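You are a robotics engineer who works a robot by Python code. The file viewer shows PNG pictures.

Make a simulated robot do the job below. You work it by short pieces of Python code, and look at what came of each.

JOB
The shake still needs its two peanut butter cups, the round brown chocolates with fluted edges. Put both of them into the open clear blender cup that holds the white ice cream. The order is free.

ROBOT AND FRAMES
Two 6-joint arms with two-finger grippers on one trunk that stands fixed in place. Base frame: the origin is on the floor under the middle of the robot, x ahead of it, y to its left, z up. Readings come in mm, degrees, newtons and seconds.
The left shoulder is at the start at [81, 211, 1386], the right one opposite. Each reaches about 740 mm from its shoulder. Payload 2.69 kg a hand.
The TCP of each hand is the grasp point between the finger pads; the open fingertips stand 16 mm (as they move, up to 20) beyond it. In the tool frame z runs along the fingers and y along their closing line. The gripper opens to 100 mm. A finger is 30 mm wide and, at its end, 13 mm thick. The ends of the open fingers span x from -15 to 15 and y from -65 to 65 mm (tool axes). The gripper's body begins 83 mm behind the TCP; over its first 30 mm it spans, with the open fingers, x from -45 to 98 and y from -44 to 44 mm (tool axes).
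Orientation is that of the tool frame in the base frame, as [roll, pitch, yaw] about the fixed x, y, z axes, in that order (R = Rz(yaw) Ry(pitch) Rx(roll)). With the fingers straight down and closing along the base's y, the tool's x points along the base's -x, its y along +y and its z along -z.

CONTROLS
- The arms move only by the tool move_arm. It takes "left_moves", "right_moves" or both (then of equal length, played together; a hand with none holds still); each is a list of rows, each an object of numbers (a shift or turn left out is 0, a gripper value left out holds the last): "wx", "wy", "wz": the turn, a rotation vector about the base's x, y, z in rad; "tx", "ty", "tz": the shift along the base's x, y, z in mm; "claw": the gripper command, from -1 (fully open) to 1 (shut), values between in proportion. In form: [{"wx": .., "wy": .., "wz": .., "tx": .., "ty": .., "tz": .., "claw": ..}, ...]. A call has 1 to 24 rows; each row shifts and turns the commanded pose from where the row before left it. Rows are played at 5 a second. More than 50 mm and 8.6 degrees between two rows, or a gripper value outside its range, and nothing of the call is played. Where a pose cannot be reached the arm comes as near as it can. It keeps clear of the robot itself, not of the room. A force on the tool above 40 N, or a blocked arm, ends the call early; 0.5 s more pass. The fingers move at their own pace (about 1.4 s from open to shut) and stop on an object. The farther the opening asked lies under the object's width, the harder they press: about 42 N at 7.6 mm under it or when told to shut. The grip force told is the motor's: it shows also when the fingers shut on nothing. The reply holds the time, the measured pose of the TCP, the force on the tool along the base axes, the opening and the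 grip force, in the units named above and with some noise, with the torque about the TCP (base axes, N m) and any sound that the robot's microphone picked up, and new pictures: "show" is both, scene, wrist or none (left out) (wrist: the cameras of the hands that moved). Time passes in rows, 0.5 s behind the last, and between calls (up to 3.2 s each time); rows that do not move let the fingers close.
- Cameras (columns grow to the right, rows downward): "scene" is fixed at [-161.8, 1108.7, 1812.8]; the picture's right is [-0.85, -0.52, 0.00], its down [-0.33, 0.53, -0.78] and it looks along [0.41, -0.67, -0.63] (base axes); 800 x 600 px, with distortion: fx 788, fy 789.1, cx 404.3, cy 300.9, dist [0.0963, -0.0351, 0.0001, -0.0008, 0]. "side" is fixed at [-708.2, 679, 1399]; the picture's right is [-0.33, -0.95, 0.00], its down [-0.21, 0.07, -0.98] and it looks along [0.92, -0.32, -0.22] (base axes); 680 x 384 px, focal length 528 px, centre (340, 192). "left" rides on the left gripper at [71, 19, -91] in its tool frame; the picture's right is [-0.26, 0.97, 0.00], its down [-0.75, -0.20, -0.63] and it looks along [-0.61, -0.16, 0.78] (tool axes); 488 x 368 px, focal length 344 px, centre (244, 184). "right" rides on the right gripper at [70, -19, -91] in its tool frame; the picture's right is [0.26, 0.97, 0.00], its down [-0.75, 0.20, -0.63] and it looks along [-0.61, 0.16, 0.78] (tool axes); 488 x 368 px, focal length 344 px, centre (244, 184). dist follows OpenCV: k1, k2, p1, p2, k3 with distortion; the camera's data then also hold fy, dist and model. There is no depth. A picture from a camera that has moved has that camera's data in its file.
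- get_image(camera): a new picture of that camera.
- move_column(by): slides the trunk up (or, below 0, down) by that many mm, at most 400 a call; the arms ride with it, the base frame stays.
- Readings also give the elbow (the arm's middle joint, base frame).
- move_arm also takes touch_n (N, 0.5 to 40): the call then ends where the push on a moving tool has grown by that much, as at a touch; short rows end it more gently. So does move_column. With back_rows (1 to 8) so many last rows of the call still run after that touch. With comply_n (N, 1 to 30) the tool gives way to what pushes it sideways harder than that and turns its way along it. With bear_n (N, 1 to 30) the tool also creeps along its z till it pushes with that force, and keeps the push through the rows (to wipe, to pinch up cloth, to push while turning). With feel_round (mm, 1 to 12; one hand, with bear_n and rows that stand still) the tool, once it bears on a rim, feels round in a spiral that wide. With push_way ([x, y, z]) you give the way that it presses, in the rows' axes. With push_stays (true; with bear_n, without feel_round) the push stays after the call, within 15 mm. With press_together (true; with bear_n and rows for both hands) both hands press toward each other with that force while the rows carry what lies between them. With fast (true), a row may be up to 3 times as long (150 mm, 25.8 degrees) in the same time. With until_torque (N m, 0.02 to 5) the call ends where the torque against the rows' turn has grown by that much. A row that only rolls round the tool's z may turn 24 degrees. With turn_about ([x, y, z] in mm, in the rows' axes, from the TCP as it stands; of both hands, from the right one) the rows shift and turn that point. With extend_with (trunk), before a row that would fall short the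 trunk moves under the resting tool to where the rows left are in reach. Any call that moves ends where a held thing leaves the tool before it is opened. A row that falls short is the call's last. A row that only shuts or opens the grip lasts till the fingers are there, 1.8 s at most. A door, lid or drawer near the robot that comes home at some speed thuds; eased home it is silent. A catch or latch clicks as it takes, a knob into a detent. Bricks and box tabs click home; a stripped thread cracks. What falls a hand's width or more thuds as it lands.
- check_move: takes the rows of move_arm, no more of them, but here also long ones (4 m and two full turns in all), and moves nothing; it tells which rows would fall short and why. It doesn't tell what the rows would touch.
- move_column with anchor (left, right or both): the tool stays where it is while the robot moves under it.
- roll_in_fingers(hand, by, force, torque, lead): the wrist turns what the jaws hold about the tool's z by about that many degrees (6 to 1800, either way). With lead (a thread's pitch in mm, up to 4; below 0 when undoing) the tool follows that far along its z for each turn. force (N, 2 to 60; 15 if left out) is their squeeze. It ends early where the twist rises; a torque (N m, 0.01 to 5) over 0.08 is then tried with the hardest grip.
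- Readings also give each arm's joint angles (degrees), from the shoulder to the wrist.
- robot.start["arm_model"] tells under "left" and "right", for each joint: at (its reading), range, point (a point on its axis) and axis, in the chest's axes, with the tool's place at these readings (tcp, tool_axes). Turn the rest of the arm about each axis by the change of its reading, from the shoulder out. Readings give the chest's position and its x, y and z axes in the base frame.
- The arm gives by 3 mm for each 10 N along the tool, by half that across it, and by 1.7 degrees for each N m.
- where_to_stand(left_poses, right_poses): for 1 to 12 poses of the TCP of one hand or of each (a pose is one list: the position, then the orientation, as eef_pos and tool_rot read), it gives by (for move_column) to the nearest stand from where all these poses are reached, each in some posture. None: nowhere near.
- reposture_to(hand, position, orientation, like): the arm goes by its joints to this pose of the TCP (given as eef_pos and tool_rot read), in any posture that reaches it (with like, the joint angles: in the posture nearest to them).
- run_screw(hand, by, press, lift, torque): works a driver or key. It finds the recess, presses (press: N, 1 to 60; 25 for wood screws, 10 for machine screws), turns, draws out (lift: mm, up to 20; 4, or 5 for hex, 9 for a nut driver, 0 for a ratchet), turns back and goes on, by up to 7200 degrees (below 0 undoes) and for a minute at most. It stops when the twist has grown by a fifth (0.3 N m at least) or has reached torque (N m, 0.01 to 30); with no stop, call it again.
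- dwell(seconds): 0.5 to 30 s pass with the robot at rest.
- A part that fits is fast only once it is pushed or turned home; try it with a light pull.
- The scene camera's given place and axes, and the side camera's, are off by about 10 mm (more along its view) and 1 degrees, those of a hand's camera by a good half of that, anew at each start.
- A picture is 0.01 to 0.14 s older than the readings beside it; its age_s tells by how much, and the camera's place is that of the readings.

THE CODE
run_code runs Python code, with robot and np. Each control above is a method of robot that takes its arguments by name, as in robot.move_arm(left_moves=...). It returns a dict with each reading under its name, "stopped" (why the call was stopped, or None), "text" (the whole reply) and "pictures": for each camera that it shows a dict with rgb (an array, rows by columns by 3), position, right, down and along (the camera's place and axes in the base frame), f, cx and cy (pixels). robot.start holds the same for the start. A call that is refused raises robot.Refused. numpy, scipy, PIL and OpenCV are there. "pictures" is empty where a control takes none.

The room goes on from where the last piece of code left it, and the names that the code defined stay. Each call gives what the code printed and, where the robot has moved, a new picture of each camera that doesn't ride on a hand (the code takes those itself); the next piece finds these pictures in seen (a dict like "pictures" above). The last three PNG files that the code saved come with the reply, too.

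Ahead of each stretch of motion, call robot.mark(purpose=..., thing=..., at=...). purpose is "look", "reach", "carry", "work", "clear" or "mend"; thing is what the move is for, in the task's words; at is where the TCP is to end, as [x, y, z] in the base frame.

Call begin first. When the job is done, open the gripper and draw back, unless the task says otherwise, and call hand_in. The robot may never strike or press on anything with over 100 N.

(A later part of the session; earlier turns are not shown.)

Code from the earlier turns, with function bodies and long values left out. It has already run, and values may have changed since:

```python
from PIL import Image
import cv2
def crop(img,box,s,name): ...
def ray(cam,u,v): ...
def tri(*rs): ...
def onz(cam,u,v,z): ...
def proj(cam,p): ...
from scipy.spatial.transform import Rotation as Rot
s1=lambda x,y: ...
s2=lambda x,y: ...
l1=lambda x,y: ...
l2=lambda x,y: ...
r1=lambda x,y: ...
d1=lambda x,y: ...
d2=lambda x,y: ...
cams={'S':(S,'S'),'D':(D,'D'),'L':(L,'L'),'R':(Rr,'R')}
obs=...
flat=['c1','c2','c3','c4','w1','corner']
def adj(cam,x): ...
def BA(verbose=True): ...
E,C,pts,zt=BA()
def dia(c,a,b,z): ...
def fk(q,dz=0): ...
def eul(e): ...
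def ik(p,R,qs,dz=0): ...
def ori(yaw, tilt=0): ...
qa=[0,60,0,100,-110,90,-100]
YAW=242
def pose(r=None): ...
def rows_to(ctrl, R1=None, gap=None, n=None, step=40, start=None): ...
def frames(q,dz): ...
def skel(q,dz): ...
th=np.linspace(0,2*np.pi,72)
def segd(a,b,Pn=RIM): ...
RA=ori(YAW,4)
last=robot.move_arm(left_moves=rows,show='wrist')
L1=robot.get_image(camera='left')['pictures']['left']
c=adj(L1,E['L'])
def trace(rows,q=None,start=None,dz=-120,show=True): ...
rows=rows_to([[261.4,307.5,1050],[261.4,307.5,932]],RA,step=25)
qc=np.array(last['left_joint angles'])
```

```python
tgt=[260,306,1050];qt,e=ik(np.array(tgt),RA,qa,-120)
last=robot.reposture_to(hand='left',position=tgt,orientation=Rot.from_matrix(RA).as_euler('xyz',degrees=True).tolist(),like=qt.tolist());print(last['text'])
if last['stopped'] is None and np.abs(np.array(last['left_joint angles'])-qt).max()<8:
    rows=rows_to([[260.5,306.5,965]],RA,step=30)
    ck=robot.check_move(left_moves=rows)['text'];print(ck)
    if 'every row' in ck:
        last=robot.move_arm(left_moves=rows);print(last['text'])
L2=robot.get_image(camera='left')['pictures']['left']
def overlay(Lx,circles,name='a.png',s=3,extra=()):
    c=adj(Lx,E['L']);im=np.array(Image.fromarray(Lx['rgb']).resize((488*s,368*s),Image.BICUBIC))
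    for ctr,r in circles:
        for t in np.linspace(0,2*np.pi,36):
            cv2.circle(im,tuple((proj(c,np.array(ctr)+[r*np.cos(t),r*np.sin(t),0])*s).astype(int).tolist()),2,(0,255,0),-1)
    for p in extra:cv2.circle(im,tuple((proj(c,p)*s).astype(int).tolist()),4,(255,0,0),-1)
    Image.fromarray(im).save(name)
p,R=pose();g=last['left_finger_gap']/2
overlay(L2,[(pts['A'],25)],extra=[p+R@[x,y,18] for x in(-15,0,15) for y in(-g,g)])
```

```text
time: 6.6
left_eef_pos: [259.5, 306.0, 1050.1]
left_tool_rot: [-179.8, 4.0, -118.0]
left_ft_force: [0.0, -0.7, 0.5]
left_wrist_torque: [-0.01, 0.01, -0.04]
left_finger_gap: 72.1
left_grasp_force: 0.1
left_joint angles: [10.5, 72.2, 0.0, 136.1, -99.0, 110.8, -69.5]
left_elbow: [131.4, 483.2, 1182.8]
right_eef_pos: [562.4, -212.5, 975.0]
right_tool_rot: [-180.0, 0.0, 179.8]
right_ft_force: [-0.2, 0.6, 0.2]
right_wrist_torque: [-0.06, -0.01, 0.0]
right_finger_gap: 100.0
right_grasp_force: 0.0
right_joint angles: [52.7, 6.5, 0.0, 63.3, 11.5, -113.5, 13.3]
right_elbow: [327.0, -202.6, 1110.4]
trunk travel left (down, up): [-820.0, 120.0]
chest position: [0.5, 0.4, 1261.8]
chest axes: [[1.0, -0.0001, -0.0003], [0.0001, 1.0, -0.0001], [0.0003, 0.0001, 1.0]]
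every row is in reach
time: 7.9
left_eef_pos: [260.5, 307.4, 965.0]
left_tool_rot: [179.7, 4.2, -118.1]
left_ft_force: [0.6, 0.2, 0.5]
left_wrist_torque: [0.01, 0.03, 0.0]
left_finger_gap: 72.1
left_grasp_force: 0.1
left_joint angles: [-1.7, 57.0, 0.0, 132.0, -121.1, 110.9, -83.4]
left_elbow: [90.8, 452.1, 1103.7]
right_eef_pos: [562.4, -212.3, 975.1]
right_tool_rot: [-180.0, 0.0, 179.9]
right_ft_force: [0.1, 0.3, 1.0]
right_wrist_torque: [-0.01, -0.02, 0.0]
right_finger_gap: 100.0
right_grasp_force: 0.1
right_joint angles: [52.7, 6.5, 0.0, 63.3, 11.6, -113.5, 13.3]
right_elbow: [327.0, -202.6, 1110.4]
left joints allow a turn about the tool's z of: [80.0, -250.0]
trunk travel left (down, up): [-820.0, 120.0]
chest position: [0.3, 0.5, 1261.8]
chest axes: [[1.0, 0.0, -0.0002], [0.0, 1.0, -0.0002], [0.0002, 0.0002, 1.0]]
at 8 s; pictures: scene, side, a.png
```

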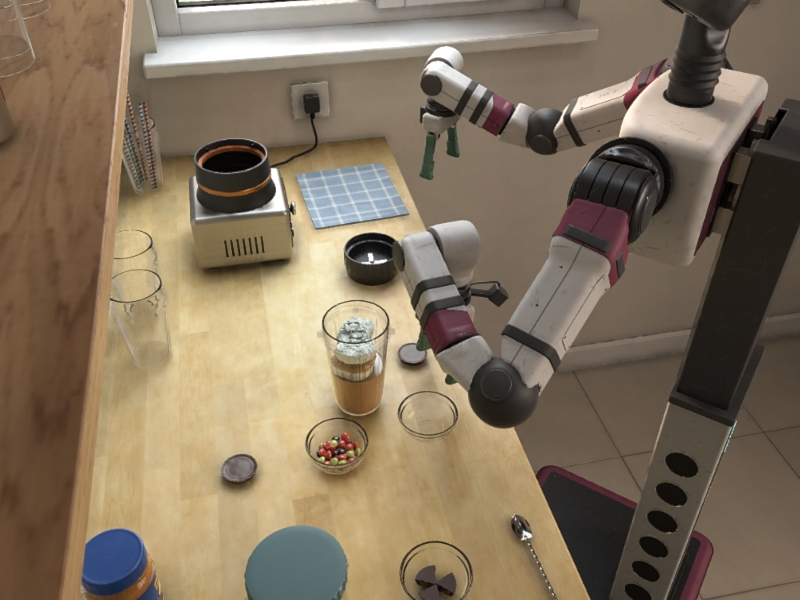

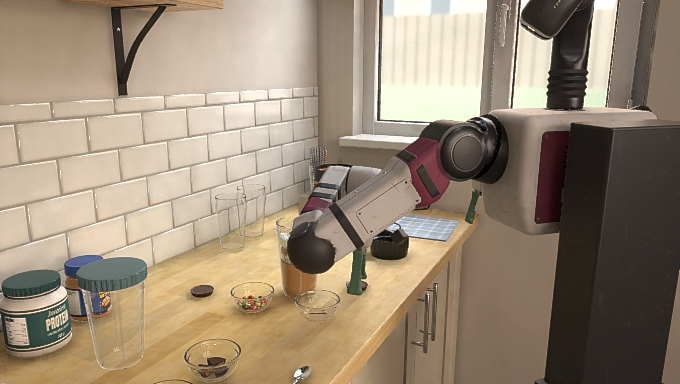

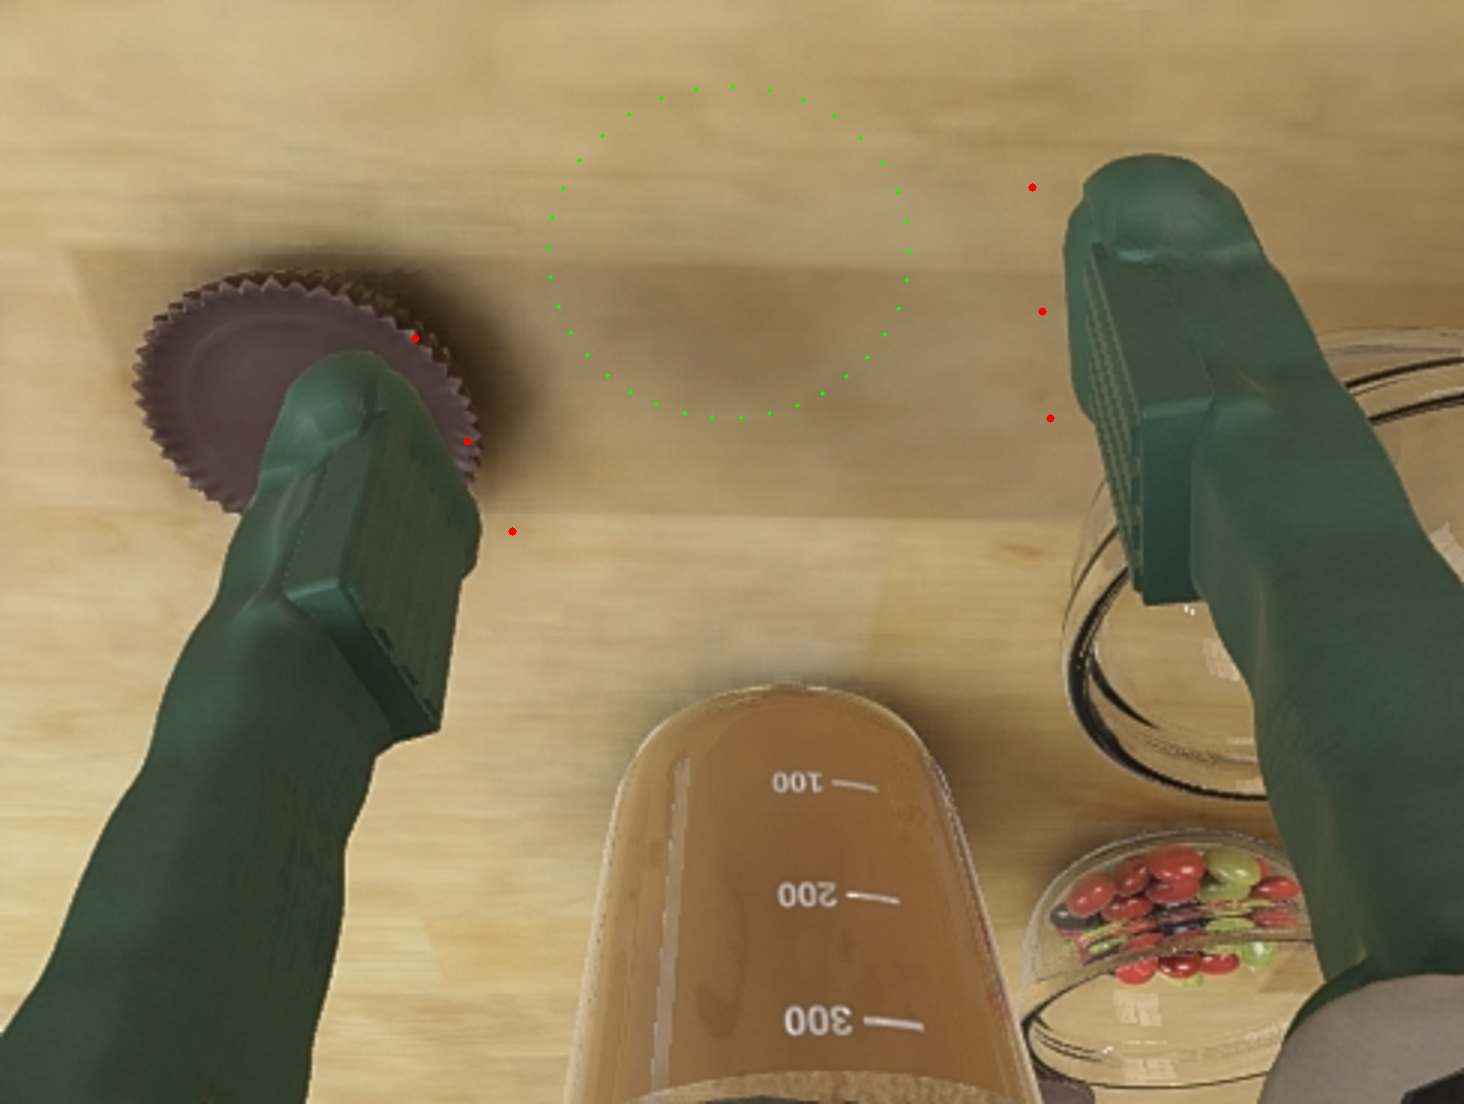

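```python
S2=robot.get_image(camera='scene')['pictures']['scene'];L2=robot.get_image(camera='left')['pictures']['left']
def fitc(c,uvs,z):
    Q=np.array([onz(c,u,v,z)[:2] for u,v in uvs]);x=np.linalg.lstsq(np.c_[2*Q,np.ones(len(Q))],(Q**2).sum(1),rcond=None)[0]
    return x[:2].round(1),round(2*np.sqrt(x[2]+x[:2]@x[:2]),1)
c=adj(L2,E['L'])
ed=np.array([(133,383),(146,331),(184,296),(244,279),(305,284),(364,307),(418,346),(461,396),(481,442),(234,513),(188,486),(146,431)])/3
for z in (918,921.3,924):print(z,fitc(c,ed,z))
print('w1',onz(c,68/3,250/3,912),tri(ray(c,68/3,250/3),ray(C['S'],*s2(884,251)),ray(C['L'],*l2(87,290))))
crop(S2['rgb'],(200,280,500,520),4,'b.png')
ctr,dd=fitc(c,ed,921.3)
overlay(L2,[(np.r_[ctr,921.3],dd/2)])
print((proj(C['S'],np.r_[ctr,921.3])-[200,280])*4)
```

```text
918 (array([329.9, 282.8]), np.float64(51.9))
921.3 (array([327.1, 282.2]), np.float64(50.7))
924 (array([324.8, 281.6]), np.float64(49.6))
w1 [332.2 242.9 912. ] (array([331. , 245.9, 910.4]), [3.6, 1.4, 2.4])
[846.84101343 281.5888598 ]
at 8 s; pictures: b.png, a.png
```

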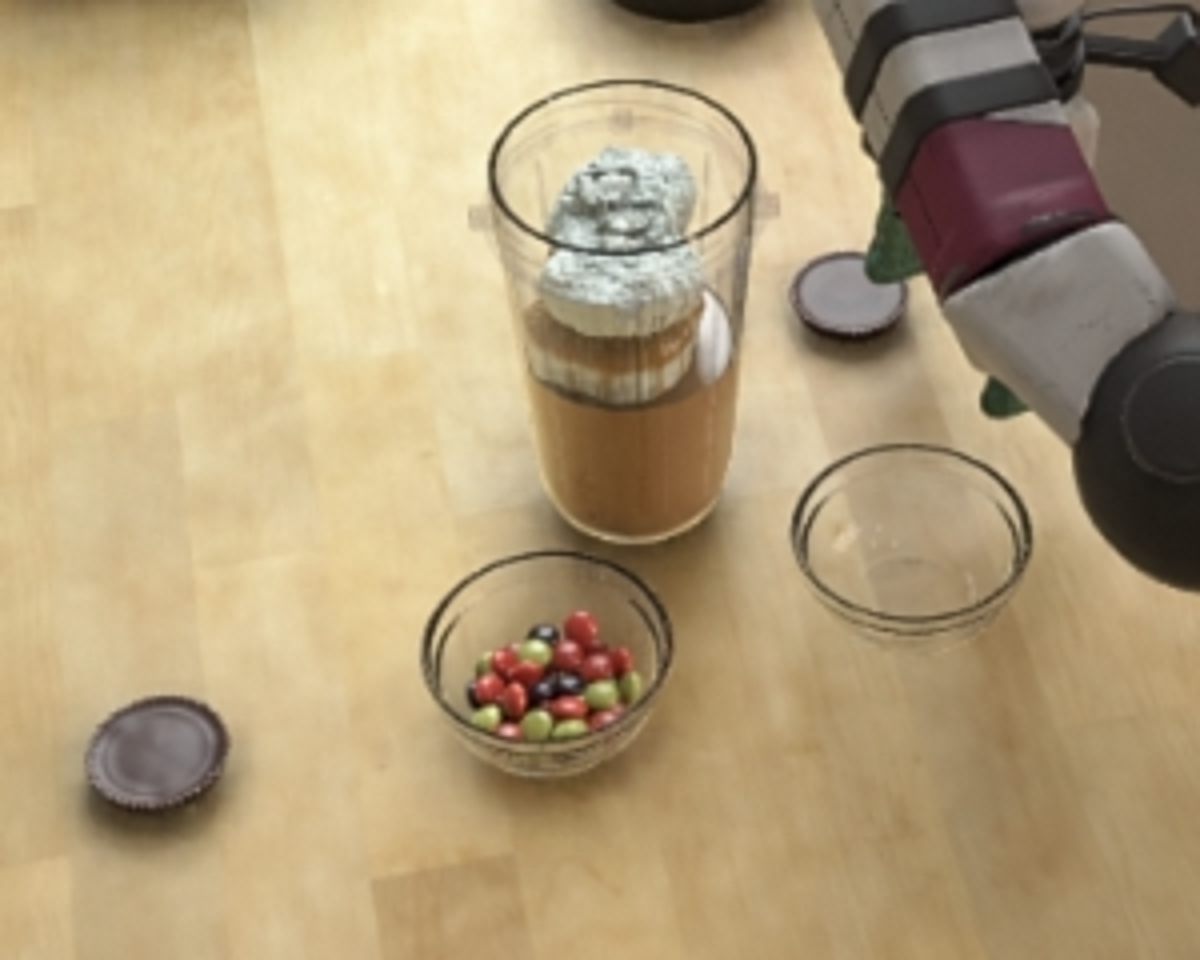

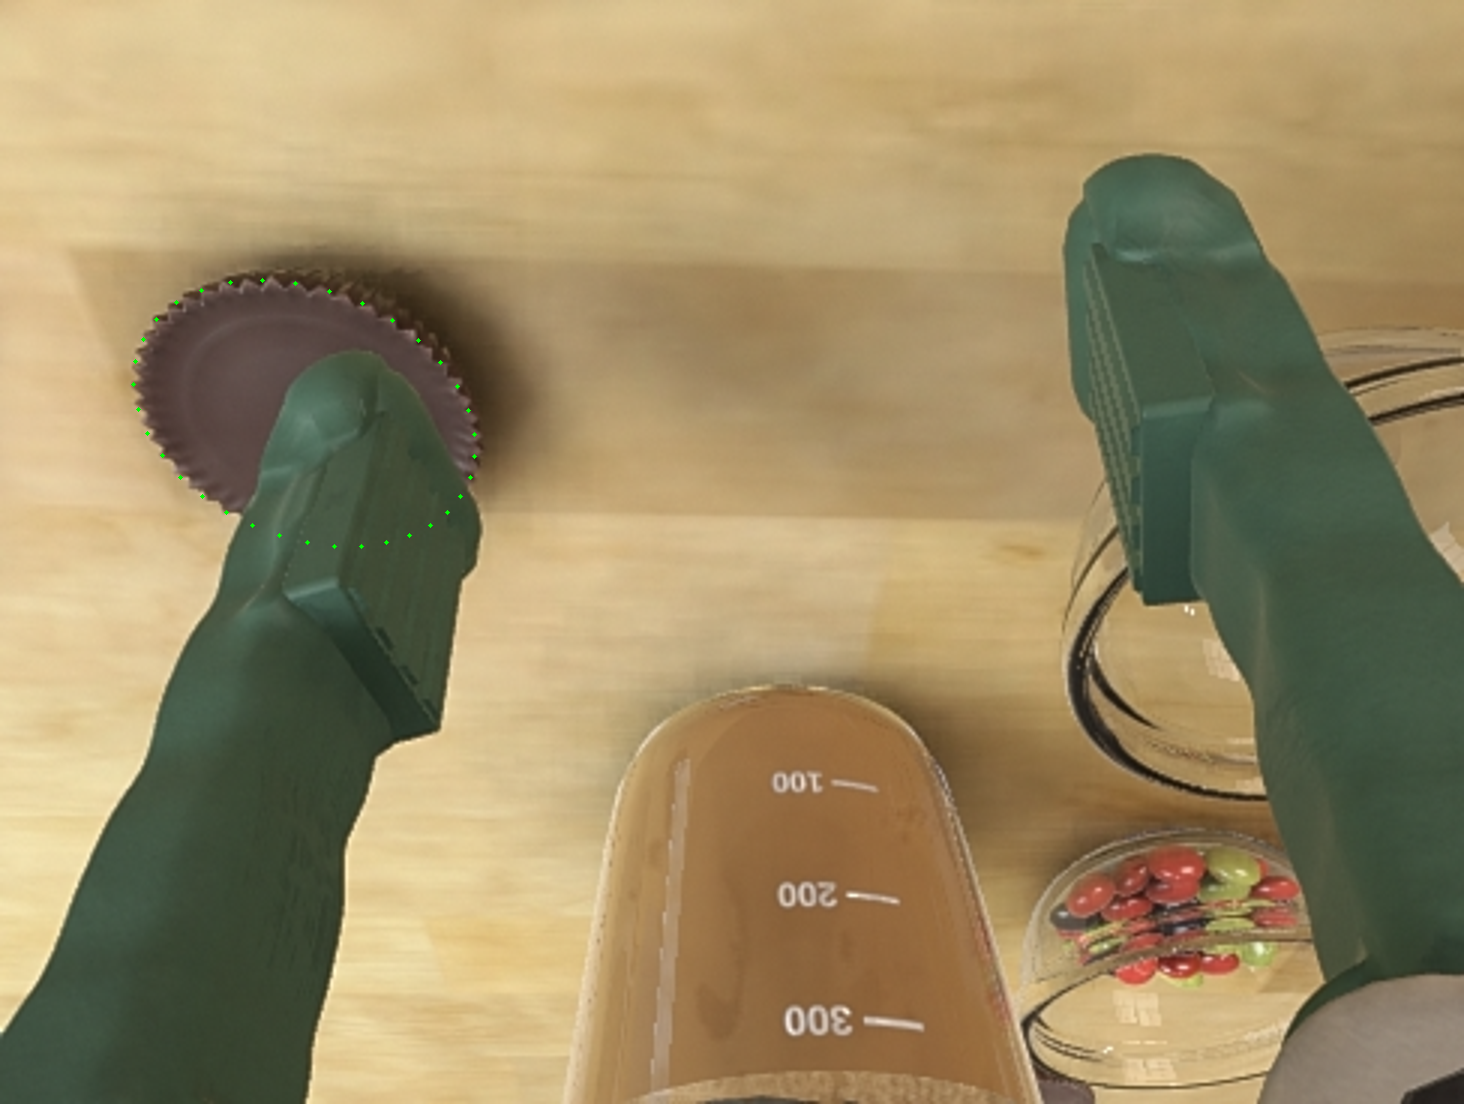

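```python
cams['L1']=(L1,'L');cams['L2']=(L2,'L')
c1=adj(L1,E['L']);c2=adj(L2,E['L'])
def cpx(c,ed,z):
    ctr,dd=fitc(c,np.array(ed),z);print(ctr,dd);return tuple(proj(c,np.r_[ctr,z]))
obs['A2']={'L2':cpx(c2,ed,921.3),'S':cpx(C['S'],[s2(*u) for u in [(789,292),(846,252),(908,296),(850,335),(805,265),(806,322),(893,322)]],921.3)}
rim1=np.array([(587,742),(640,668),(785,625),(920,658),(979,735),(930,812),(865,843),(700,848),(625,808)])/3
obs['rim']['L1']=cpx(c1,rim1,1073.4)
obs['w1']['L2']=(68/3,248/3)
obs['A']['L1']=cpx(c1,np.array([(627,2),(645,37),(680,63),(715,71),(752,63),(790,32),(808,2)])/3,921.3)
obs['knot']={'L1':(885/3,185/3),'L2':(1022/3,549/3)}
obs['w2']={'L1':(414/3,153/3),'L':l2(211,361),'S':s2(778,265)}
obs['t100']={'L1':(771/3,326/3),'L2':(797/3,782/3)}
obs['t300']={'L1':(775/3,401/3),'L2':(830/3,1020/3)}
obs.pop('knot')
flat.append('w2')
E,C,pts,zt=BA()
```

```text
[327.1 282.2] 50.7
[322.9 287.7] 49.6
[344.9 418. ] 97.1
[260.  304.7] 51.6
cost 24.575051951605193 table 913.934472959075 2.4993639740149067
S [ 6.32 -2.98  9.18 -0.61 -0.16 -0.81]
D [-0.96  3.33  2.14 -0.58 -0.09 -0.34]
L [ 0.17  6.36  9.57 -0.49 -0.31 -0.49]
R [ 1.53 -0.94 -1.11  0.23  0.11 -0.19]
c1 [552.7 -75.9 915.7] [2.4 2.2 2.5] {'S': [0.1, 0.1], 'L': [-0.3, 0.2], 'R': [0.1, 0.1], 'D': [-0.1, 0.2]}
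c2 [ 716.2 -218.8  916. ] [3.3 2.9 2.6] {'S': [0.3, 0.4], 'R': [-0.1, 0.1], 'D': [-0.2, 0.0]}
c3 [845.4 -72.5 916.5] [4.  2.6 2.7] {'S': [-0.2, 0.1], 'L': [-0.2, -0.5], 'R': [-0.1, -0.0], 'D': [-0.3, 0.1]}
c4 [682.5  71.8 915.8] [3.  2.1 2.6] {'S': [-0.2, 0.1], 'L': [-0.1, 0.8], 'R': [0.1, -0.2]}
sock1 [ 871.6 -240.4  981.6] [4.7 3.4 2.7] {'S': [-0.2, -0.8], 'L': [0.1, -0.2], 'R': [0.1, -0.2], 'D': [0.2, -0.3]}
sock2 [ 929.2 -182.6 1061. ] [5.8 4.4 3.2] {'S': [-0.0, 0.3], 'L': [-0.1, 0.2], 'D': [0.1, -0.1]}
sock3 [ 870.7 -239.3 1061.5] [5.7 4.8 3.2] {'S': [-0.2, -0.2], 'L': [-0.0, -0.5], 'D': [0.1, -0.2]}
plug [ 889.9 -201.2  985.6] [4.6 3.2 2.7] {'S': [0.2, 0.3], 'L': [0.2, 0.3], 'R': [-0.0, 0.2], 'D': [0.4, 0.4]}
v1 [686.2 221.4 981.4] [3.2 2.  2.9] {'S': [-0.0, -0.1], 'L': [0.1, -0.1], 'D': [0.1, 0.1]}
v2 [686.4 221.5 945.1] [3.3 2.  3.1] {'S': [0.0, 0.1], 'L': [-0.0, 0.0], 'D': [0.0, -0.0]}
v3 [731.8 268.  982.1] [3.5 2.  3. ] {'S': [-0.0, 0.0], 'L': [0.1, 0.0], 'D': [0.2, -0.0]}
blrim [508.7 123.2 964.5] [3.3 2.2 3.4] {'S': [0.7, -0.2], 'L': [0.3, 0.5], 'D': [-0.2, 1.4]}
hub [511.3 121.8 932.6] [2.8 2.2 3.4] {'S': [0.2, 0.2], 'L': [0.1, 0.3]}
motor [ 768.9  185.6 1103.5] [3.8 2.3 2.6] {'S': [0.1, 0.1], 'L': [-0.1, 0.2], 'D': [-0.3, 0.1]}
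A [261.7 304.8 923.7] [1.2 1.  2.6] {'S': [0.1, 0.0], 'D': [-0.1, -0.2], 'L': [0.2, -0.5], 'L1': [-0.3, -0.0]}
B [403.8 613.4 923.7] [2.6 2.2 2.8] {'S': [-0.1, 0.2], 'D': [0.3, -0.2]}
rim [ 341.   412.2 1075.8] [1.5 1.5 2.2] {'S': [0.2, -0.1], 'D': [-0.6, -0.0], 'L1': [-0.0, -0.1]}
candy [301.7 521.3 948.4] [2.3 1.9 3.1] {'S': [0.0, -0.1], 'D': [-0.2, 0.1]}
empty [221.7 405.5 949.5] [2.  1.8 2.9] {'S': [-0.0, 0.0], 'D': [0.0, -0.0]}
w1 [329.6 245.  913. ] [1.6 1.2 2.6] {'S': [0.1, -0.2], 'L': [-0.6, -0.3], 'D': [1.2, -0.0], 'L2': [0.1, 0.3]}
corner [ 778.8 -331.6  913.7] [4.6 4.4 2.7] {'S': [0.2, -0.1], 'D': [-0.2, -0.3]}
A2 [324.7 282.9 922. ] [1.9 1.2 2.7] {'L2': [0.1, -0.1], 'S': [-0.3, -0.6]}
w2 [363.  280.1 914.7] [1.4 1.1 2.7] {'L1': [0.1, -0.5], 'L': [-0.0, 0.2], 'S': [-1.4, 0.2]}
t100 [317.3 386.2 937.9] [1.8 1.3 2.5] {'L1': [-1.7, 0.1], 'L2': [0.4, -0.0]}
t300 [313.7 385.  983.1] [1.7 1.2 2.2] {'L1': [0.9, -0.0], 'L2': [-0.3, 0.0]}
S [-1. -0.]
S [-1.2 -0.2]
S [0.7 0.5]
S [ 0.5 -0. ]
D [ 0.4 -0. ]
D [-0.3 -0.2]
D [ 0.5 -0.1]
at 8 s; pictures: none, as the robot has not moved
```

```python
RIM=np.c_[341.5+48.5*np.cos(th),412.6+48.5*np.sin(th),np.full(72,1075.5)]
for y,t in ((242,4),(250,6),(255,8)):
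    R_=ori(y,t);tc=np.array([324.7,283.2,921])-R_[:,2]*12
    rows=rows_to([[tc[0]-5,tc[1],968],[tc[0],tc[1],950]],R_,step=25)
    print(y,t,tc,robot.check_move(left_moves=rows)['text'])
    q,st=trace(rows);trace(rows_to([tc],R_,start=st),q,st)
```

```text
242 4 [324.30701583 282.46090427 932.9707686 ] left hand would fall short: row 2, 3 (row 2: joint 5 at its end (1 is at the shoulder); short by 13.0 mm and 0.0 degrees; the last pose is in reach with the trunk moved by 50.0 mm; with extend_with the robot looks for a place from which the rows are in reach)
[274. 302. 965.] [   1.   53.    0.  130. -124.  115.  -85.] 0.0 elbow [ 104.  442. 1091.] fa [ 299.  336. 1174.] [193.0, 177.0, 92.0, 109.0, 103.0]
[294. 293. 965.] [   4.   51.    0.  127. -125.  115.  -88.] 8.1 elbow [ 115.  434. 1082.] fa [ 313.  337. 1172.] [180.0, 164.0, 81.0, 104.0, 95.0]
[315. 285. 960.] [   6.   47.    0.  123. -128.  115.  -91.] 15.0 elbow [ 125.  422. 1072.] fa [ 327.  338. 1164.] [169.0, 154.0, 68.0, 95.0, 88.0]
[324. 282. 950.] [   7.   44.    0.  121. -132.  115.  -94.] 15.4 elbow [ 129.  411. 1061.] fa [ 334.  337. 1154.] [166.0, 152.0, 58.0, 85.0, 85.0]
[324. 282. 941.] [   6.   42.    0.  120. -134.  115.  -95.] 13.0 elbow [ 126.  405. 1055.] fa [ 334.  335. 1145.] [169.0, 156.0, 54.0, 78.0, 85.0]
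[324. 282. 933.] [   5.   41.    0.  120. -137.  115.  -97.] 10.4 elbow [ 124.  399. 1048.] fa [ 334.  333. 1138.] [172.0, 160.0, 51.0, 72.0, 86.0]
250 6 [324.27098992 282.02130449 932.93426274] left hand would fall short: row 2, 3 (row 2: joint 5 at its end (1 is at the shoulder); short by 19.0 mm and 2.0 degrees; the last pose is in reach with the trunk moved by 100.0 mm; with extend_with the robot looks for a place from which the rows are in reach)
[274. 302. 965.] [   1.   53.    0.  130. -124.  115.  -84.] 0.6 elbow [ 104.  441. 1090.] fa [ 298.  335. 1174.] [192.0, 176.0, 92.0, 109.0, 103.0]
[294. 293. 965.] [   4.   51.    0.  127. -126.  115.  -84.] 11.3 elbow [ 114.  434. 1083.] fa [ 311.  337. 1172.] [181.0, 166.0, 82.0, 104.0, 96.0]
[315. 285. 960.] [   6.   47.    0.  124. -130.  115.  -85.] 20.0 elbow [ 123.  423. 1071.] fa [ 324.  337. 1164.] [171.0, 156.0, 69.0, 96.0, 89.0]
[324. 282. 950.] [   6.   44.    0.  122. -134.  115.  -86.] 21.6 elbow [ 126.  411. 1060.] fa [ 330.  335. 1153.] [169.0, 155.0, 60.0, 86.0, 86.0]
[324. 282. 941.] [   5.   42.    0.  121. -136.  115.  -88.] 19.2 elbow [ 123.  405. 1053.] fa [ 330.  333. 1145.] [172.0, 159.0, 56.0, 79.0, 86.0]
[324. 282. 933.] [   5.   40.    0.  120. -139.  115.  -89.] 16.5 elbow [ 121.  398. 1047.] fa [ 330.  331. 1137.] [176.0, 163.0, 53.0, 73.0, 87.0]
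255 8 [324.26775221 281.58682929 932.88321682] left hand would fall short: row 2, 3, 4 (row 2: joint 5 at its end (1 is at the shoulder); short by 22.0 mm and 4.0 degrees; the last pose is in reach with the trunk moved by 100.0 mm; with extend_with the robot looks for a place from which the rows are in reach)
[274. 302. 965.] [   1.   53.    0.  131. -124.  115.  -83.] 1.8 elbow [ 103.  442. 1090.] fa [ 297.  335. 1174.] [193.0, 177.0, 92.0, 110.0, 103.0]
[294. 293. 965.] [   3.   51.    0.  128. -127.  115.  -81.] 14.4 elbow [ 113.  434. 1083.] fa [ 309.  336. 1172.] [183.0, 167.0, 83.0, 105.0, 96.0]
[315. 285. 960.] [   5.   47.    0.  125. -131.  115.  -81.] 25.3 elbow [ 121.  423. 1071.] fa [ 321.  336. 1164.] [174.0, 158.0, 71.0, 96.0, 89.0]
[324. 282. 950.] [   5.   44.    0.  122. -136.  115.  -82.] 28.2 elbow [ 123.  411. 1059.] fa [ 327.  334. 1152.] [172.0, 158.0, 61.0, 85.0, 86.0]
[324. 282. 941.] [   5.   42.    0.  122. -138.  115.  -84.] 25.7 elbow [ 120.  404. 1052.] fa [ 327.  331. 1143.] [175.0, 162.0, 58.0, 78.0, 86.0]
[324. 282. 933.] [   4.   40.    0.  121. -141.  115.  -85.] 22.9 elbow [ 118.  397. 1045.] fa [ 327.  329. 1135.] [179.0, 166.0, 55.0, 72.0, 88.0]
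at 8 s; pictures: scene, side
```

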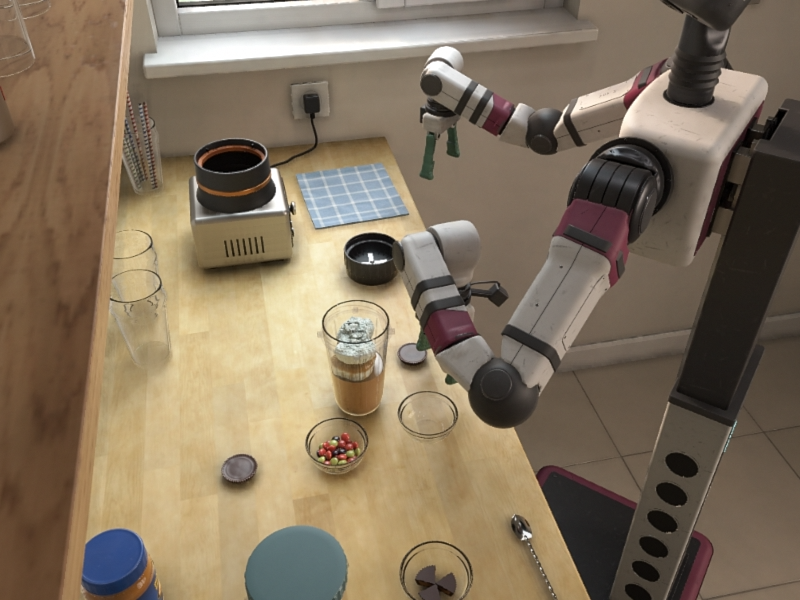

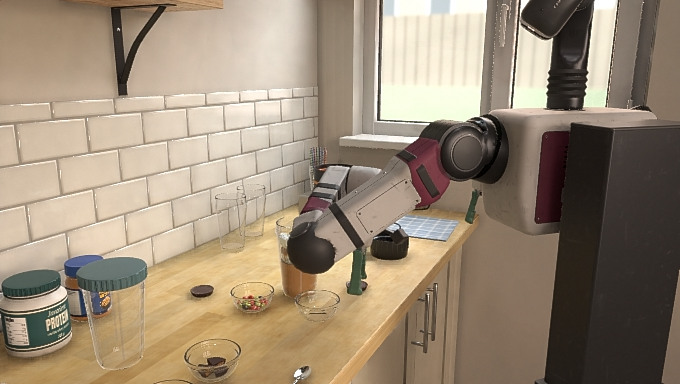

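```python
qc=np.array(last['left_joint angles'])
for dz in (-120,-60,0):
  for y,t in ((242,0),(242,8),(242,15),(220,8),(220,15),(200,8),(200,15),(200,22),(180,8),(180,15),(180,22)):
    R_=ori(y,t);tc=np.array([324.7,283.2,921])-R_[:,2]*13
    q,e=ik(tc,R_,qc,dz);K=skel(q,dz)
    q2,e2=ik(tc+[0,10,150],R_,q,dz)
    print(dz,y,t,q.round(0),round(e,1),K[1].round(0),K[3].round(0),[float(segd(K[i],K[i+1])) for i in (2,3,4)],'| lift',q2.round(0),round(e2,1))
```

```text
-120 242 0 [   7.   42.    0.  116. -133.  115.  -97.] 4.7 [ 131.  402. 1053.] [ 343.  341. 1137.] [44.0, 69.0, 80.0] | lift [ 21.  68.   0. 122. -96. 115. -77.] 22.5
-120 242 8 [   4.   40.    0.  123. -141.  115.  -97.] 16.9 [ 118.  396. 1045.] [ 324.  325. 1138.] [59.0, 77.0, 92.0] | lift [  21.   70.    0.  128. -100.  115.  -75.] 33.6
-120 242 15 [   1.   37.    0.  127. -151.  115. -100.] 27.0 [ 104.  385. 1033.] [ 305.  311. 1134.] [75.0, 86.0, 104.0] | lift [  20.   72.    0.  133. -104.  115.  -73.] 44.9
-120 220 8 [   4.   40.    0.  124. -141.  115. -118.] 4.8 [ 118.  395. 1044.] [ 320.  321. 1142.] [64.0, 83.0, 98.0] | lift [  22.   69.    0.  128. -101.  115.  -96.] 22.1
-120 220 15 [   1.   37.    0.  130. -150.  115. -120.] 5.3 [ 104.  384. 1033.] [ 298.  304. 1142.] [84.0, 98.0, 113.0] | lift [  21.   69.    0.  134. -105.  115.  -93.] 24.3
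-120 200 8 [   3.   41.    0.  124. -138.  112. -137.] 0.0 [ 114.  401. 1048.] [ 318.  325. 1142.] [64.0, 82.0, 96.0] | lift [  22.   67.    0.  128. -101.  115. -115.] 11.4
-120 200 15 [  -1.   41.    0.  130. -144.  108. -136.] 0.0 [  95.  400. 1045.] [ 293.  316. 1142.] [82.0, 92.0, 108.0] | lift [  23.   67.    0.  135. -105.  115. -111.] 4.7
-120 200 22 [  -5.   40.    0.  135. -150.  104. -136.] 0.0 [  72.  396. 1040.] [ 268.  307. 1138.] [100.0, 104.0, 121.0] | lift [  22.   67.    0.  141. -110.  115. -108.] 0.8
-120 180 8 [   2.   44.    0.  123. -134.  108. -156.] 0.0 [ 109.  410. 1056.] [ 317.  335. 1140.] [60.0, 75.0, 89.0] | lift [  23.   66.    0.  127. -100.  115. -135.] 1.7
-120 180 15 [  -3.   46.    0.  128. -136.  100. -154.] 0.0 [  85.  420. 1062.] [ 292.  334. 1138.] [74.0, 79.0, 95.0] | lift [  18.   74.    0.  133. -101.  103. -132.] 0.0
-120 180 22 [  -8.   48.    0.  132. -139.   90. -152.] 0.0 [  59.  427. 1070.] [ 268.  334. 1133.] [85.0, 86.0, 104.0] | lift [  12.   84.    0.  138. -103.   88. -129.] 0.0
-60 242 0 [   2.   34.    0.  110. -144.  109. -106.] 0.0 [ 109.  372. 1085.] [ 337.  339. 1139.] [61.0, 71.0, 84.0] | lift [  14.   59.    0.  121. -109.  115.  -84.] 16.4
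-60 242 8 [   0.   29.    0.  117. -156.  111. -107.] 0.0 [  99.  352. 1072.] [ 321.  312. 1145.] [82.0, 90.0, 105.0] | lift [  13.   60.    0.  127. -115.  115.  -82.] 28.7
-60 242 15 [  -2.   27.    0.  122. -164.  112. -109.] 10.0 [  88.  342. 1065.] [ 306.  299. 1148.] [98.0, 104.0, 115.0] | lift [  11.   61.    0.  132. -120.  115.  -81.] 40.9
-60 220 8 [  -1.   31.    0.  118. -153.  107. -128.] 0.0 [  90.  361. 1076.] [ 313.  319. 1143.] [80.0, 86.0, 101.0] | lift [  13.   59.    0.  128. -115.  115. -103.] 16.9
-60 220 15 [  -5.   28.    0.  123. -162.  105. -130.] 0.0 [  71.  346. 1067.] [ 291.  302. 1143.] [100.0, 102.0, 117.0] | lift [  12.   59.    0.  134. -121.  115. -101.] 19.7
-60 200 8 [  -3.   33.    0.  117. -149.  103. -147.] 0.0 [  84.  371. 1082.] [ 309.  328. 1141.] [77.0, 81.0, 96.0] | lift [  14.   58.    0.  128. -115.  115. -122.] 5.8
-60 200 15 [  -7.   32.    0.  123. -154.   98. -146.] 0.0 [  60.  366. 1078.] [ 284.  319. 1140.] [91.0, 92.0, 108.0] | lift [  13.   57.    0.  135. -120.  115. -119.] 0.0
-60 200 22 [ -12.   30.    0.  127. -160.   92. -147.] 0.0 [  34.  357. 1075.] [ 259.  310. 1135.] [105.0, 105.0, 121.0] | lift [  10.   58.    0.  141. -126.  112. -117.] 0.0
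-60 180 8 [  -3.   36.    0.  116. -144.  100. -166.] 0.0 [  80.  380. 1088.] [ 308.  338. 1139.] [71.0, 74.0, 89.0] | lift [  14.   59.    0.  127. -113.  113. -142.] 0.0
-60 180 15 [  -8.   37.    0.  120. -146.   92. -165.] 0.0 [  55.  385. 1092.] [ 283.  338. 1136.] [79.0, 79.0, 95.0] | lift [   9.   65.    0.  133. -114.  102. -139.] 0.0
-60 180 22 [ -14.   37.    0.  123. -148.   82. -164.] 0.0 [  28.  387. 1096.] [ 257.  338. 1129.] [86.0, 86.0, 104.0] | lift [   3.   70.    0.  138. -117.   91. -135.] 0.0
0 242 0 [  -1.   28.    0.  101. -152.   99. -113.] 0.0 [  93.  347. 1128.] [ 329.  340. 1139.] [70.0, 71.0, 84.0] | lift [   9.   48.    0.  118. -124.  115.  -92.] 6.9
0 242 8 [  -3.   23.    0.  107. -164.  100. -114.] 0.0 [  80.  326. 1117.] [ 315.  313. 1144.] [90.0, 91.0, 105.0] | lift [   7.   48.    0.  124. -131.  115.  -92.] 19.4
0 242 15 [  -6.   25.    0.  111. -164.   97. -113.] 26.8 [  68.  335. 1121.] [ 302.  318. 1151.] [95.0, 95.0, 101.0] | lift [   4.   47.    0.  129. -139.  115.  -93.] 31.1
0 220 8 [  -5.   25.    0.  108. -160.   96. -135.] 0.0 [  71.  333. 1120.] [ 306.  320. 1143.] [86.0, 86.0, 101.0] | lift [   7.   47.    0.  125. -132.  115. -113.] 7.3
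0 220 15 [  -9.   24.    0.  112. -164.   91. -135.] 12.0 [  51.  332. 1120.] [ 286.  316. 1144.] [96.0, 96.0, 107.0] | lift [   4.   46.    0.  132. -139.  115. -113.] 9.2
0 200 8 [  -6.   27.    0.  107. -156.   93. -154.] 0.0 [  66.  342. 1125.] [ 302.  329. 1140.] [81.0, 81.0, 96.0] | lift [   7.   48.    0.  125. -130.  113. -132.] 0.0
0 200 15 [ -11.   25.    0.  112. -161.   86. -154.] 0.0 [  41.  334. 1122.] [ 277.  320. 1138.] [92.0, 92.0, 108.0] | lift [   3.   49.    0.  132. -135.  109. -130.] 0.0
0 200 22 [ -15.   25.    0.  115. -164.   78. -154.] 6.3 [  16.  331. 1125.] [ 253.  318. 1133.] [102.0, 102.0, 115.0] | lift [  -1.   48.    0.  137. -141.  106. -129.] 0.0
0 180 8 [  -7.   29.    0.  107. -152.   91. -172.] 9.6 [  62.  353. 1130.] [ 299.  339. 1143.] [79.0, 79.0, 90.0] | lift [   5.   51.    0.  124. -126.  108. -151.] 0.0
0 180 15 [ -11.   29.    0.  111. -153.   82. -172.] 7.8 [  37.  354. 1133.] [ 274.  339. 1138.] [84.0, 84.0, 96.0] | lift [   0.   54.    0.  129. -127.   99. -149.] 0.0
0 180 22 [ -16.   29.    0.  113. -154.   73. -172.] 8.2 [  12.  353. 1136.] [ 249.  339. 1131.] [92.0, 92.0, 105.0] | lift [  -6.   57.    0.  134. -131.   90. -146.] 0.0
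at 8 s; pictures: none, as the robot has not moved
```

```python
RA=ori(200,12)
gA=np.array([324.7,283.2,921.5])-RA@[3,0,13]
rows=rows_to([[gA[0]-10,gA[1],972],[gA[0],gA[1],954]],RA,step=25)
ck=robot.check_move(left_moves=rows+[dict(tz=-22.)])['text'];print(gA,ck)
q,st=trace(rows);trace(rows_to([gA],RA,start=st),q,st)
if 'every row' in ck:
    robot.mark(purpose='reach',thing='near peanut butter cup',at=gA.round(0).tolist())
    last=robot.move_arm(left_moves=rows);print(last['text'])
L3=robot.get_image(camera='left')['pictures']['left']
p,R=pose();g=last['left_finger_gap']/2
overlay(L3,[(pts['A2'],25)],extra=[p+R@[x,y,18] for x in(-15,0,15) for y in(-g,g)])
```

```text
[324.91762419 283.27920873 934.83965388] every row is in reach
[267. 305. 966.] [  -1.   55.    0.  132. -123.  112.  -88.] 0.0 elbow [  95.  449. 1099.] fa [ 289.  337. 1175.] [203.0, 187.0, 99.0, 111.0, 106.0]
[276. 300. 967.] [   1.   53.    0.  132. -125.  114.  -94.] 0.0 elbow [ 103.  442. 1090.] fa [ 294.  331. 1176.] [194.0, 177.0, 96.0, 113.0, 107.0]
[288. 296. 967.] [   3.   51.    0.  132. -127.  115. -102.] 0.6 elbow [ 110.  435. 1083.] fa [ 298.  327. 1177.] [186.0, 168.0, 92.0, 115.0, 108.0]
[300. 291. 966.] [   4.   49.    0.  131. -130.  115. -111.] 1.7 elbow [ 115.  428. 1076.] fa [ 302.  323. 1176.] [179.0, 162.0, 88.0, 115.0, 107.0]
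[312. 287. 964.] [   5.   47.    0.  130. -133.  115. -120.] 1.1 elbow [ 120.  420. 1068.] fa [ 307.  320. 1174.] [174.0, 157.0, 84.0, 113.0, 107.0]
[320. 284. 959.] [   5.   45.    0.  130. -135.  114. -128.] 0.0 elbow [ 121.  414. 1061.] fa [ 310.  318. 1169.] [173.0, 156.0, 80.0, 109.0, 106.0]
[325. 283. 954.] [   4.   44.    0.  129. -137.  113. -133.] 0.0 elbow [ 118.  411. 1058.] fa [ 310.  319. 1163.] [176.0, 160.0, 78.0, 104.0, 104.0]
[325. 283. 944.] [   3.   43.    0.  128. -139.  111. -135.] 0.0 elbow [ 112.  406. 1053.] fa [ 308.  320. 1153.] [183.0, 168.0, 75.0, 95.0, 102.0]
[325. 283. 935.] [   2.   41.    0.  127. -141.  110. -136.] 0.0 elbow [ 106.  402. 1047.] fa [ 307.  321. 1144.] [190.0, 176.0, 72.0, 87.0, 101.0]
time: 9.7
left_eef_pos: [322.5, 282.8, 953.5]
left_tool_rot: [-179.9, 11.8, -160.1]
left_ft_force: [0.0, -0.1, -0.1]
left_wrist_torque: [0.01, -0.02, -0.03]
left_finger_gap: 72.1
left_grasp_force: 0.0
left_joint angles: [4.1, 44.2, 0.0, 128.9, -136.3, 112.3, -132.9]
left_elbow: [117.7, 410.5, 1060.9]
right_eef_pos: [562.2, -212.2, 975.2]
right_tool_rot: [-180.0, 0.0, 179.9]
right_ft_force: [0.6, -0.5, 0.1]
right_wrist_torque: [-0.02, -0.02, -0.03]
right_finger_gap: 100.0
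right_grasp_force: 0.0
right_joint angles: [52.7, 6.5, 0.0, 63.3, 11.6, -113.5, 13.3]
right_elbow: [327.0, -202.6, 1110.4]
left joints allow a turn about the tool's z of: [40.0, -300.0]
trunk travel left (down, up): [-820.0, 120.0]
chest position: [0.1, 0.6, 1261.8]
chest axes: [[1.0, 0.0, 0.0], [0.0, 1.0, -0.0002], [0.0, 0.0002, 1.0]]
at 10 s; pictures: scene, side, a.png
```

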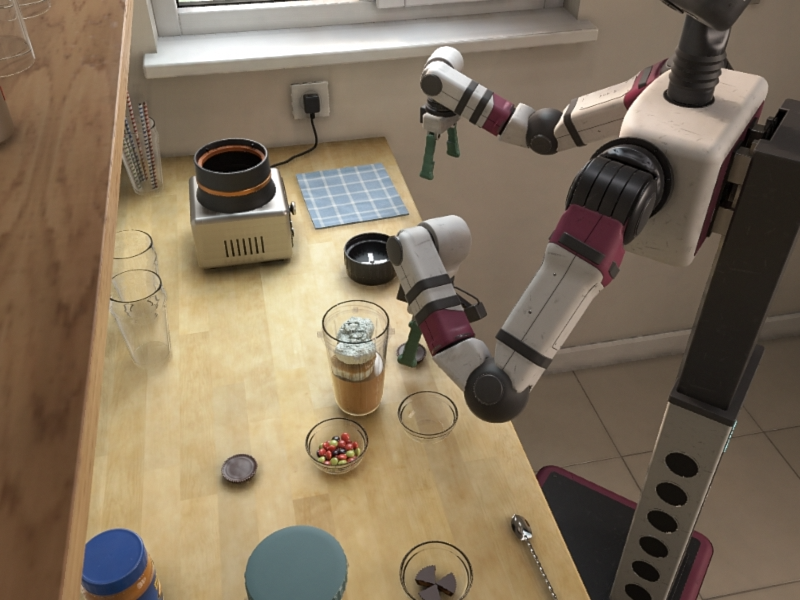

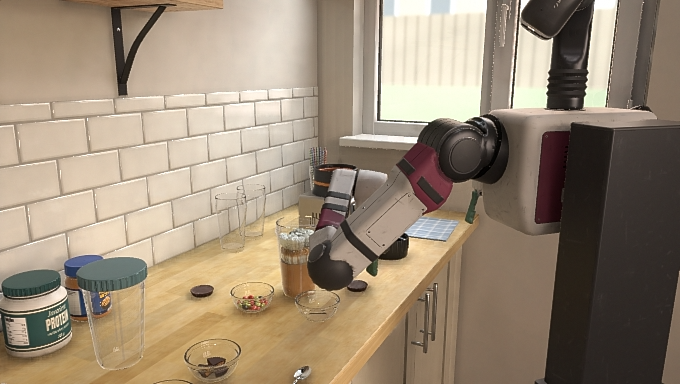

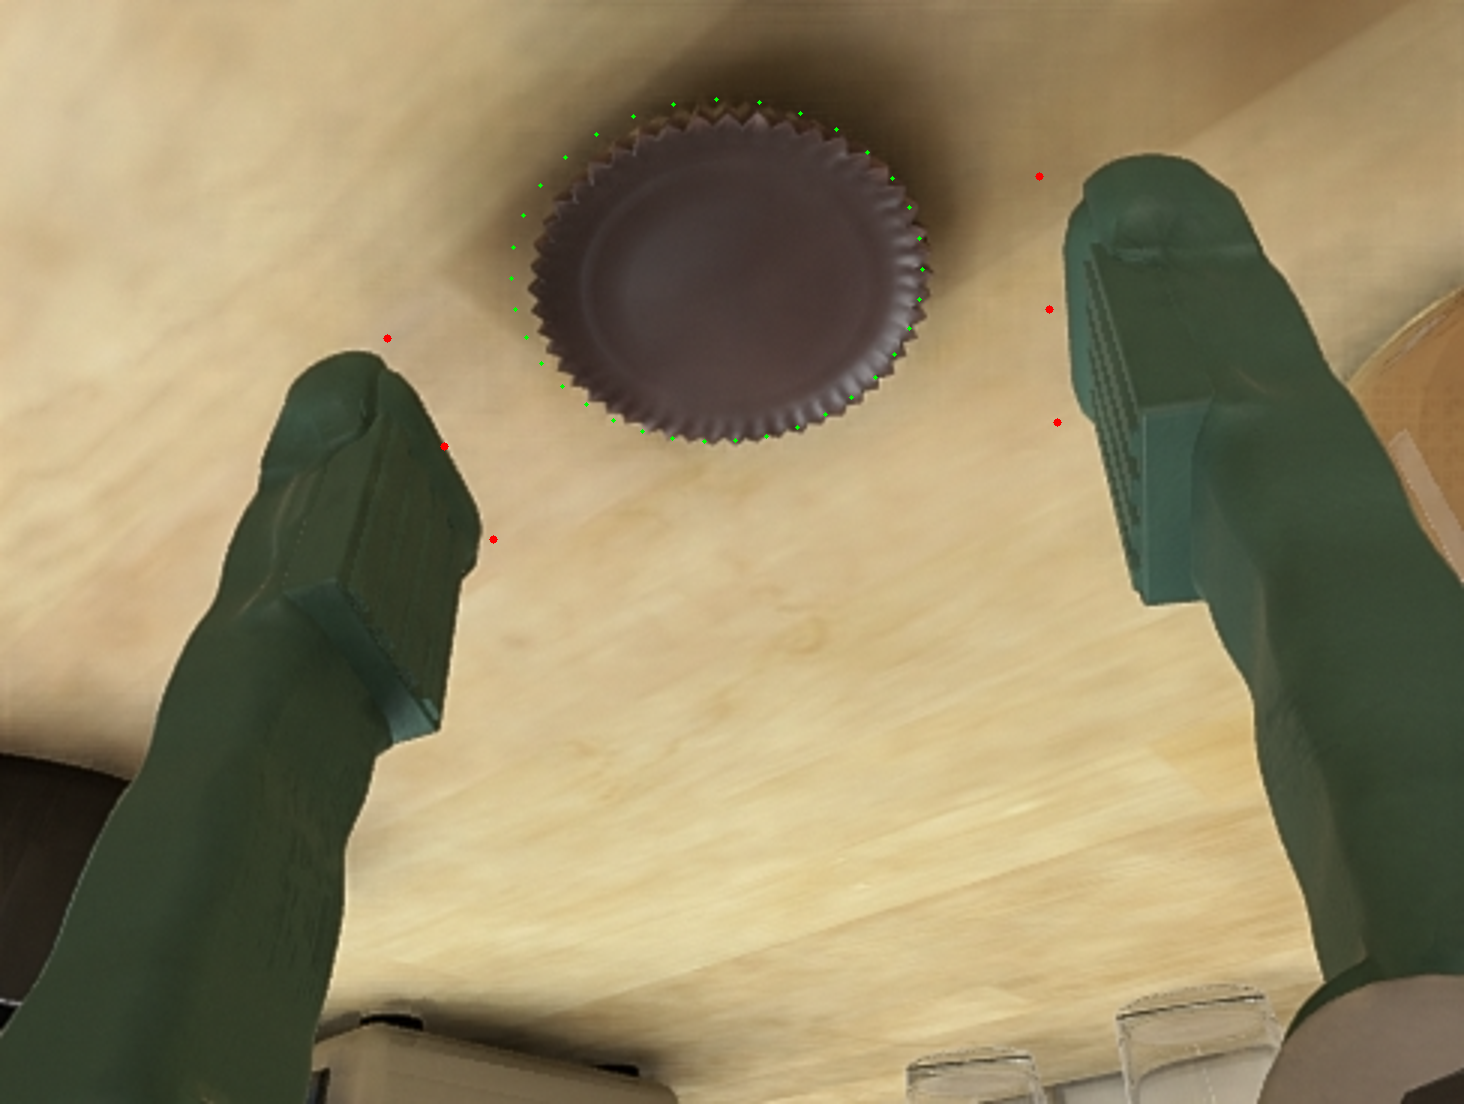

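```python
rows=[dict(tx=1.3,ty=.6,tz=-5.),dict(tx=1.2,ty=.6,tz=-5.),dict(tz=-4.),dict(tz=-2.5),dict(tz=-2.),dict(tz=-1.5),dict(tz=-1.5),dict(tz=-1.5),dict(tz=-1.)]
last=robot.move_arm(left_moves=rows,touch_n=2.5);print(last['stopped']);print(last['text'])
L3=robot.get_image(camera='left')['pictures']['left']
overlay(L3,[(pts['A2'],25)])
```

```text
stopped in row 9 (left hand): the force on the tool changed by as much as was asked; the commanded pose now lies on the row's line, as far along as the tool got
time: 12.4
left_eef_pos: [328.3, 284.4, 931.2]
left_tool_rot: [-179.9, 11.9, -160.0]
left_ft_force: [0.3, 0.0, 1.0]
left_wrist_torque: [0.02, -0.02, -0.03]
left_finger_gap: 72.1
left_grasp_force: 0.4
left_joint angles: [1.9, 40.9, 0.0, 125.9, -141.2, 109.3, -137.4]
left_elbow: [106.5, 398.3, 1045.9]
right_eef_pos: [562.2, -212.4, 975.1]
right_tool_rot: [-180.0, 0.0, 179.9]
right_ft_force: [0.2, 0.5, 0.5]
right_wrist_torque: [0.03, 0.0, -0.04]
right_finger_gap: 100.0
right_grasp_force: 0.0
right_joint angles: [52.7, 6.5, 0.0, 63.3, 11.6, -113.5, 13.3]
right_elbow: [327.0, -202.6, 1110.4]
left joints allow a turn about the tool's z of: [30.0, -310.0]
trunk travel left (down, up): [-820.0, 120.0]
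chest position: [0.1, 0.4, 1261.8]
chest axes: [[1.0, 0.0, 0.0], [0.0, 1.0, -0.0001], [0.0, 0.0001, 1.0]]
stopped in row 9 (left hand): the force on the tool changed by as much as was asked; the commanded pose now lies on the row's line, as far along as the tool got
at 12 s; pictures: scene, side, a.png
```

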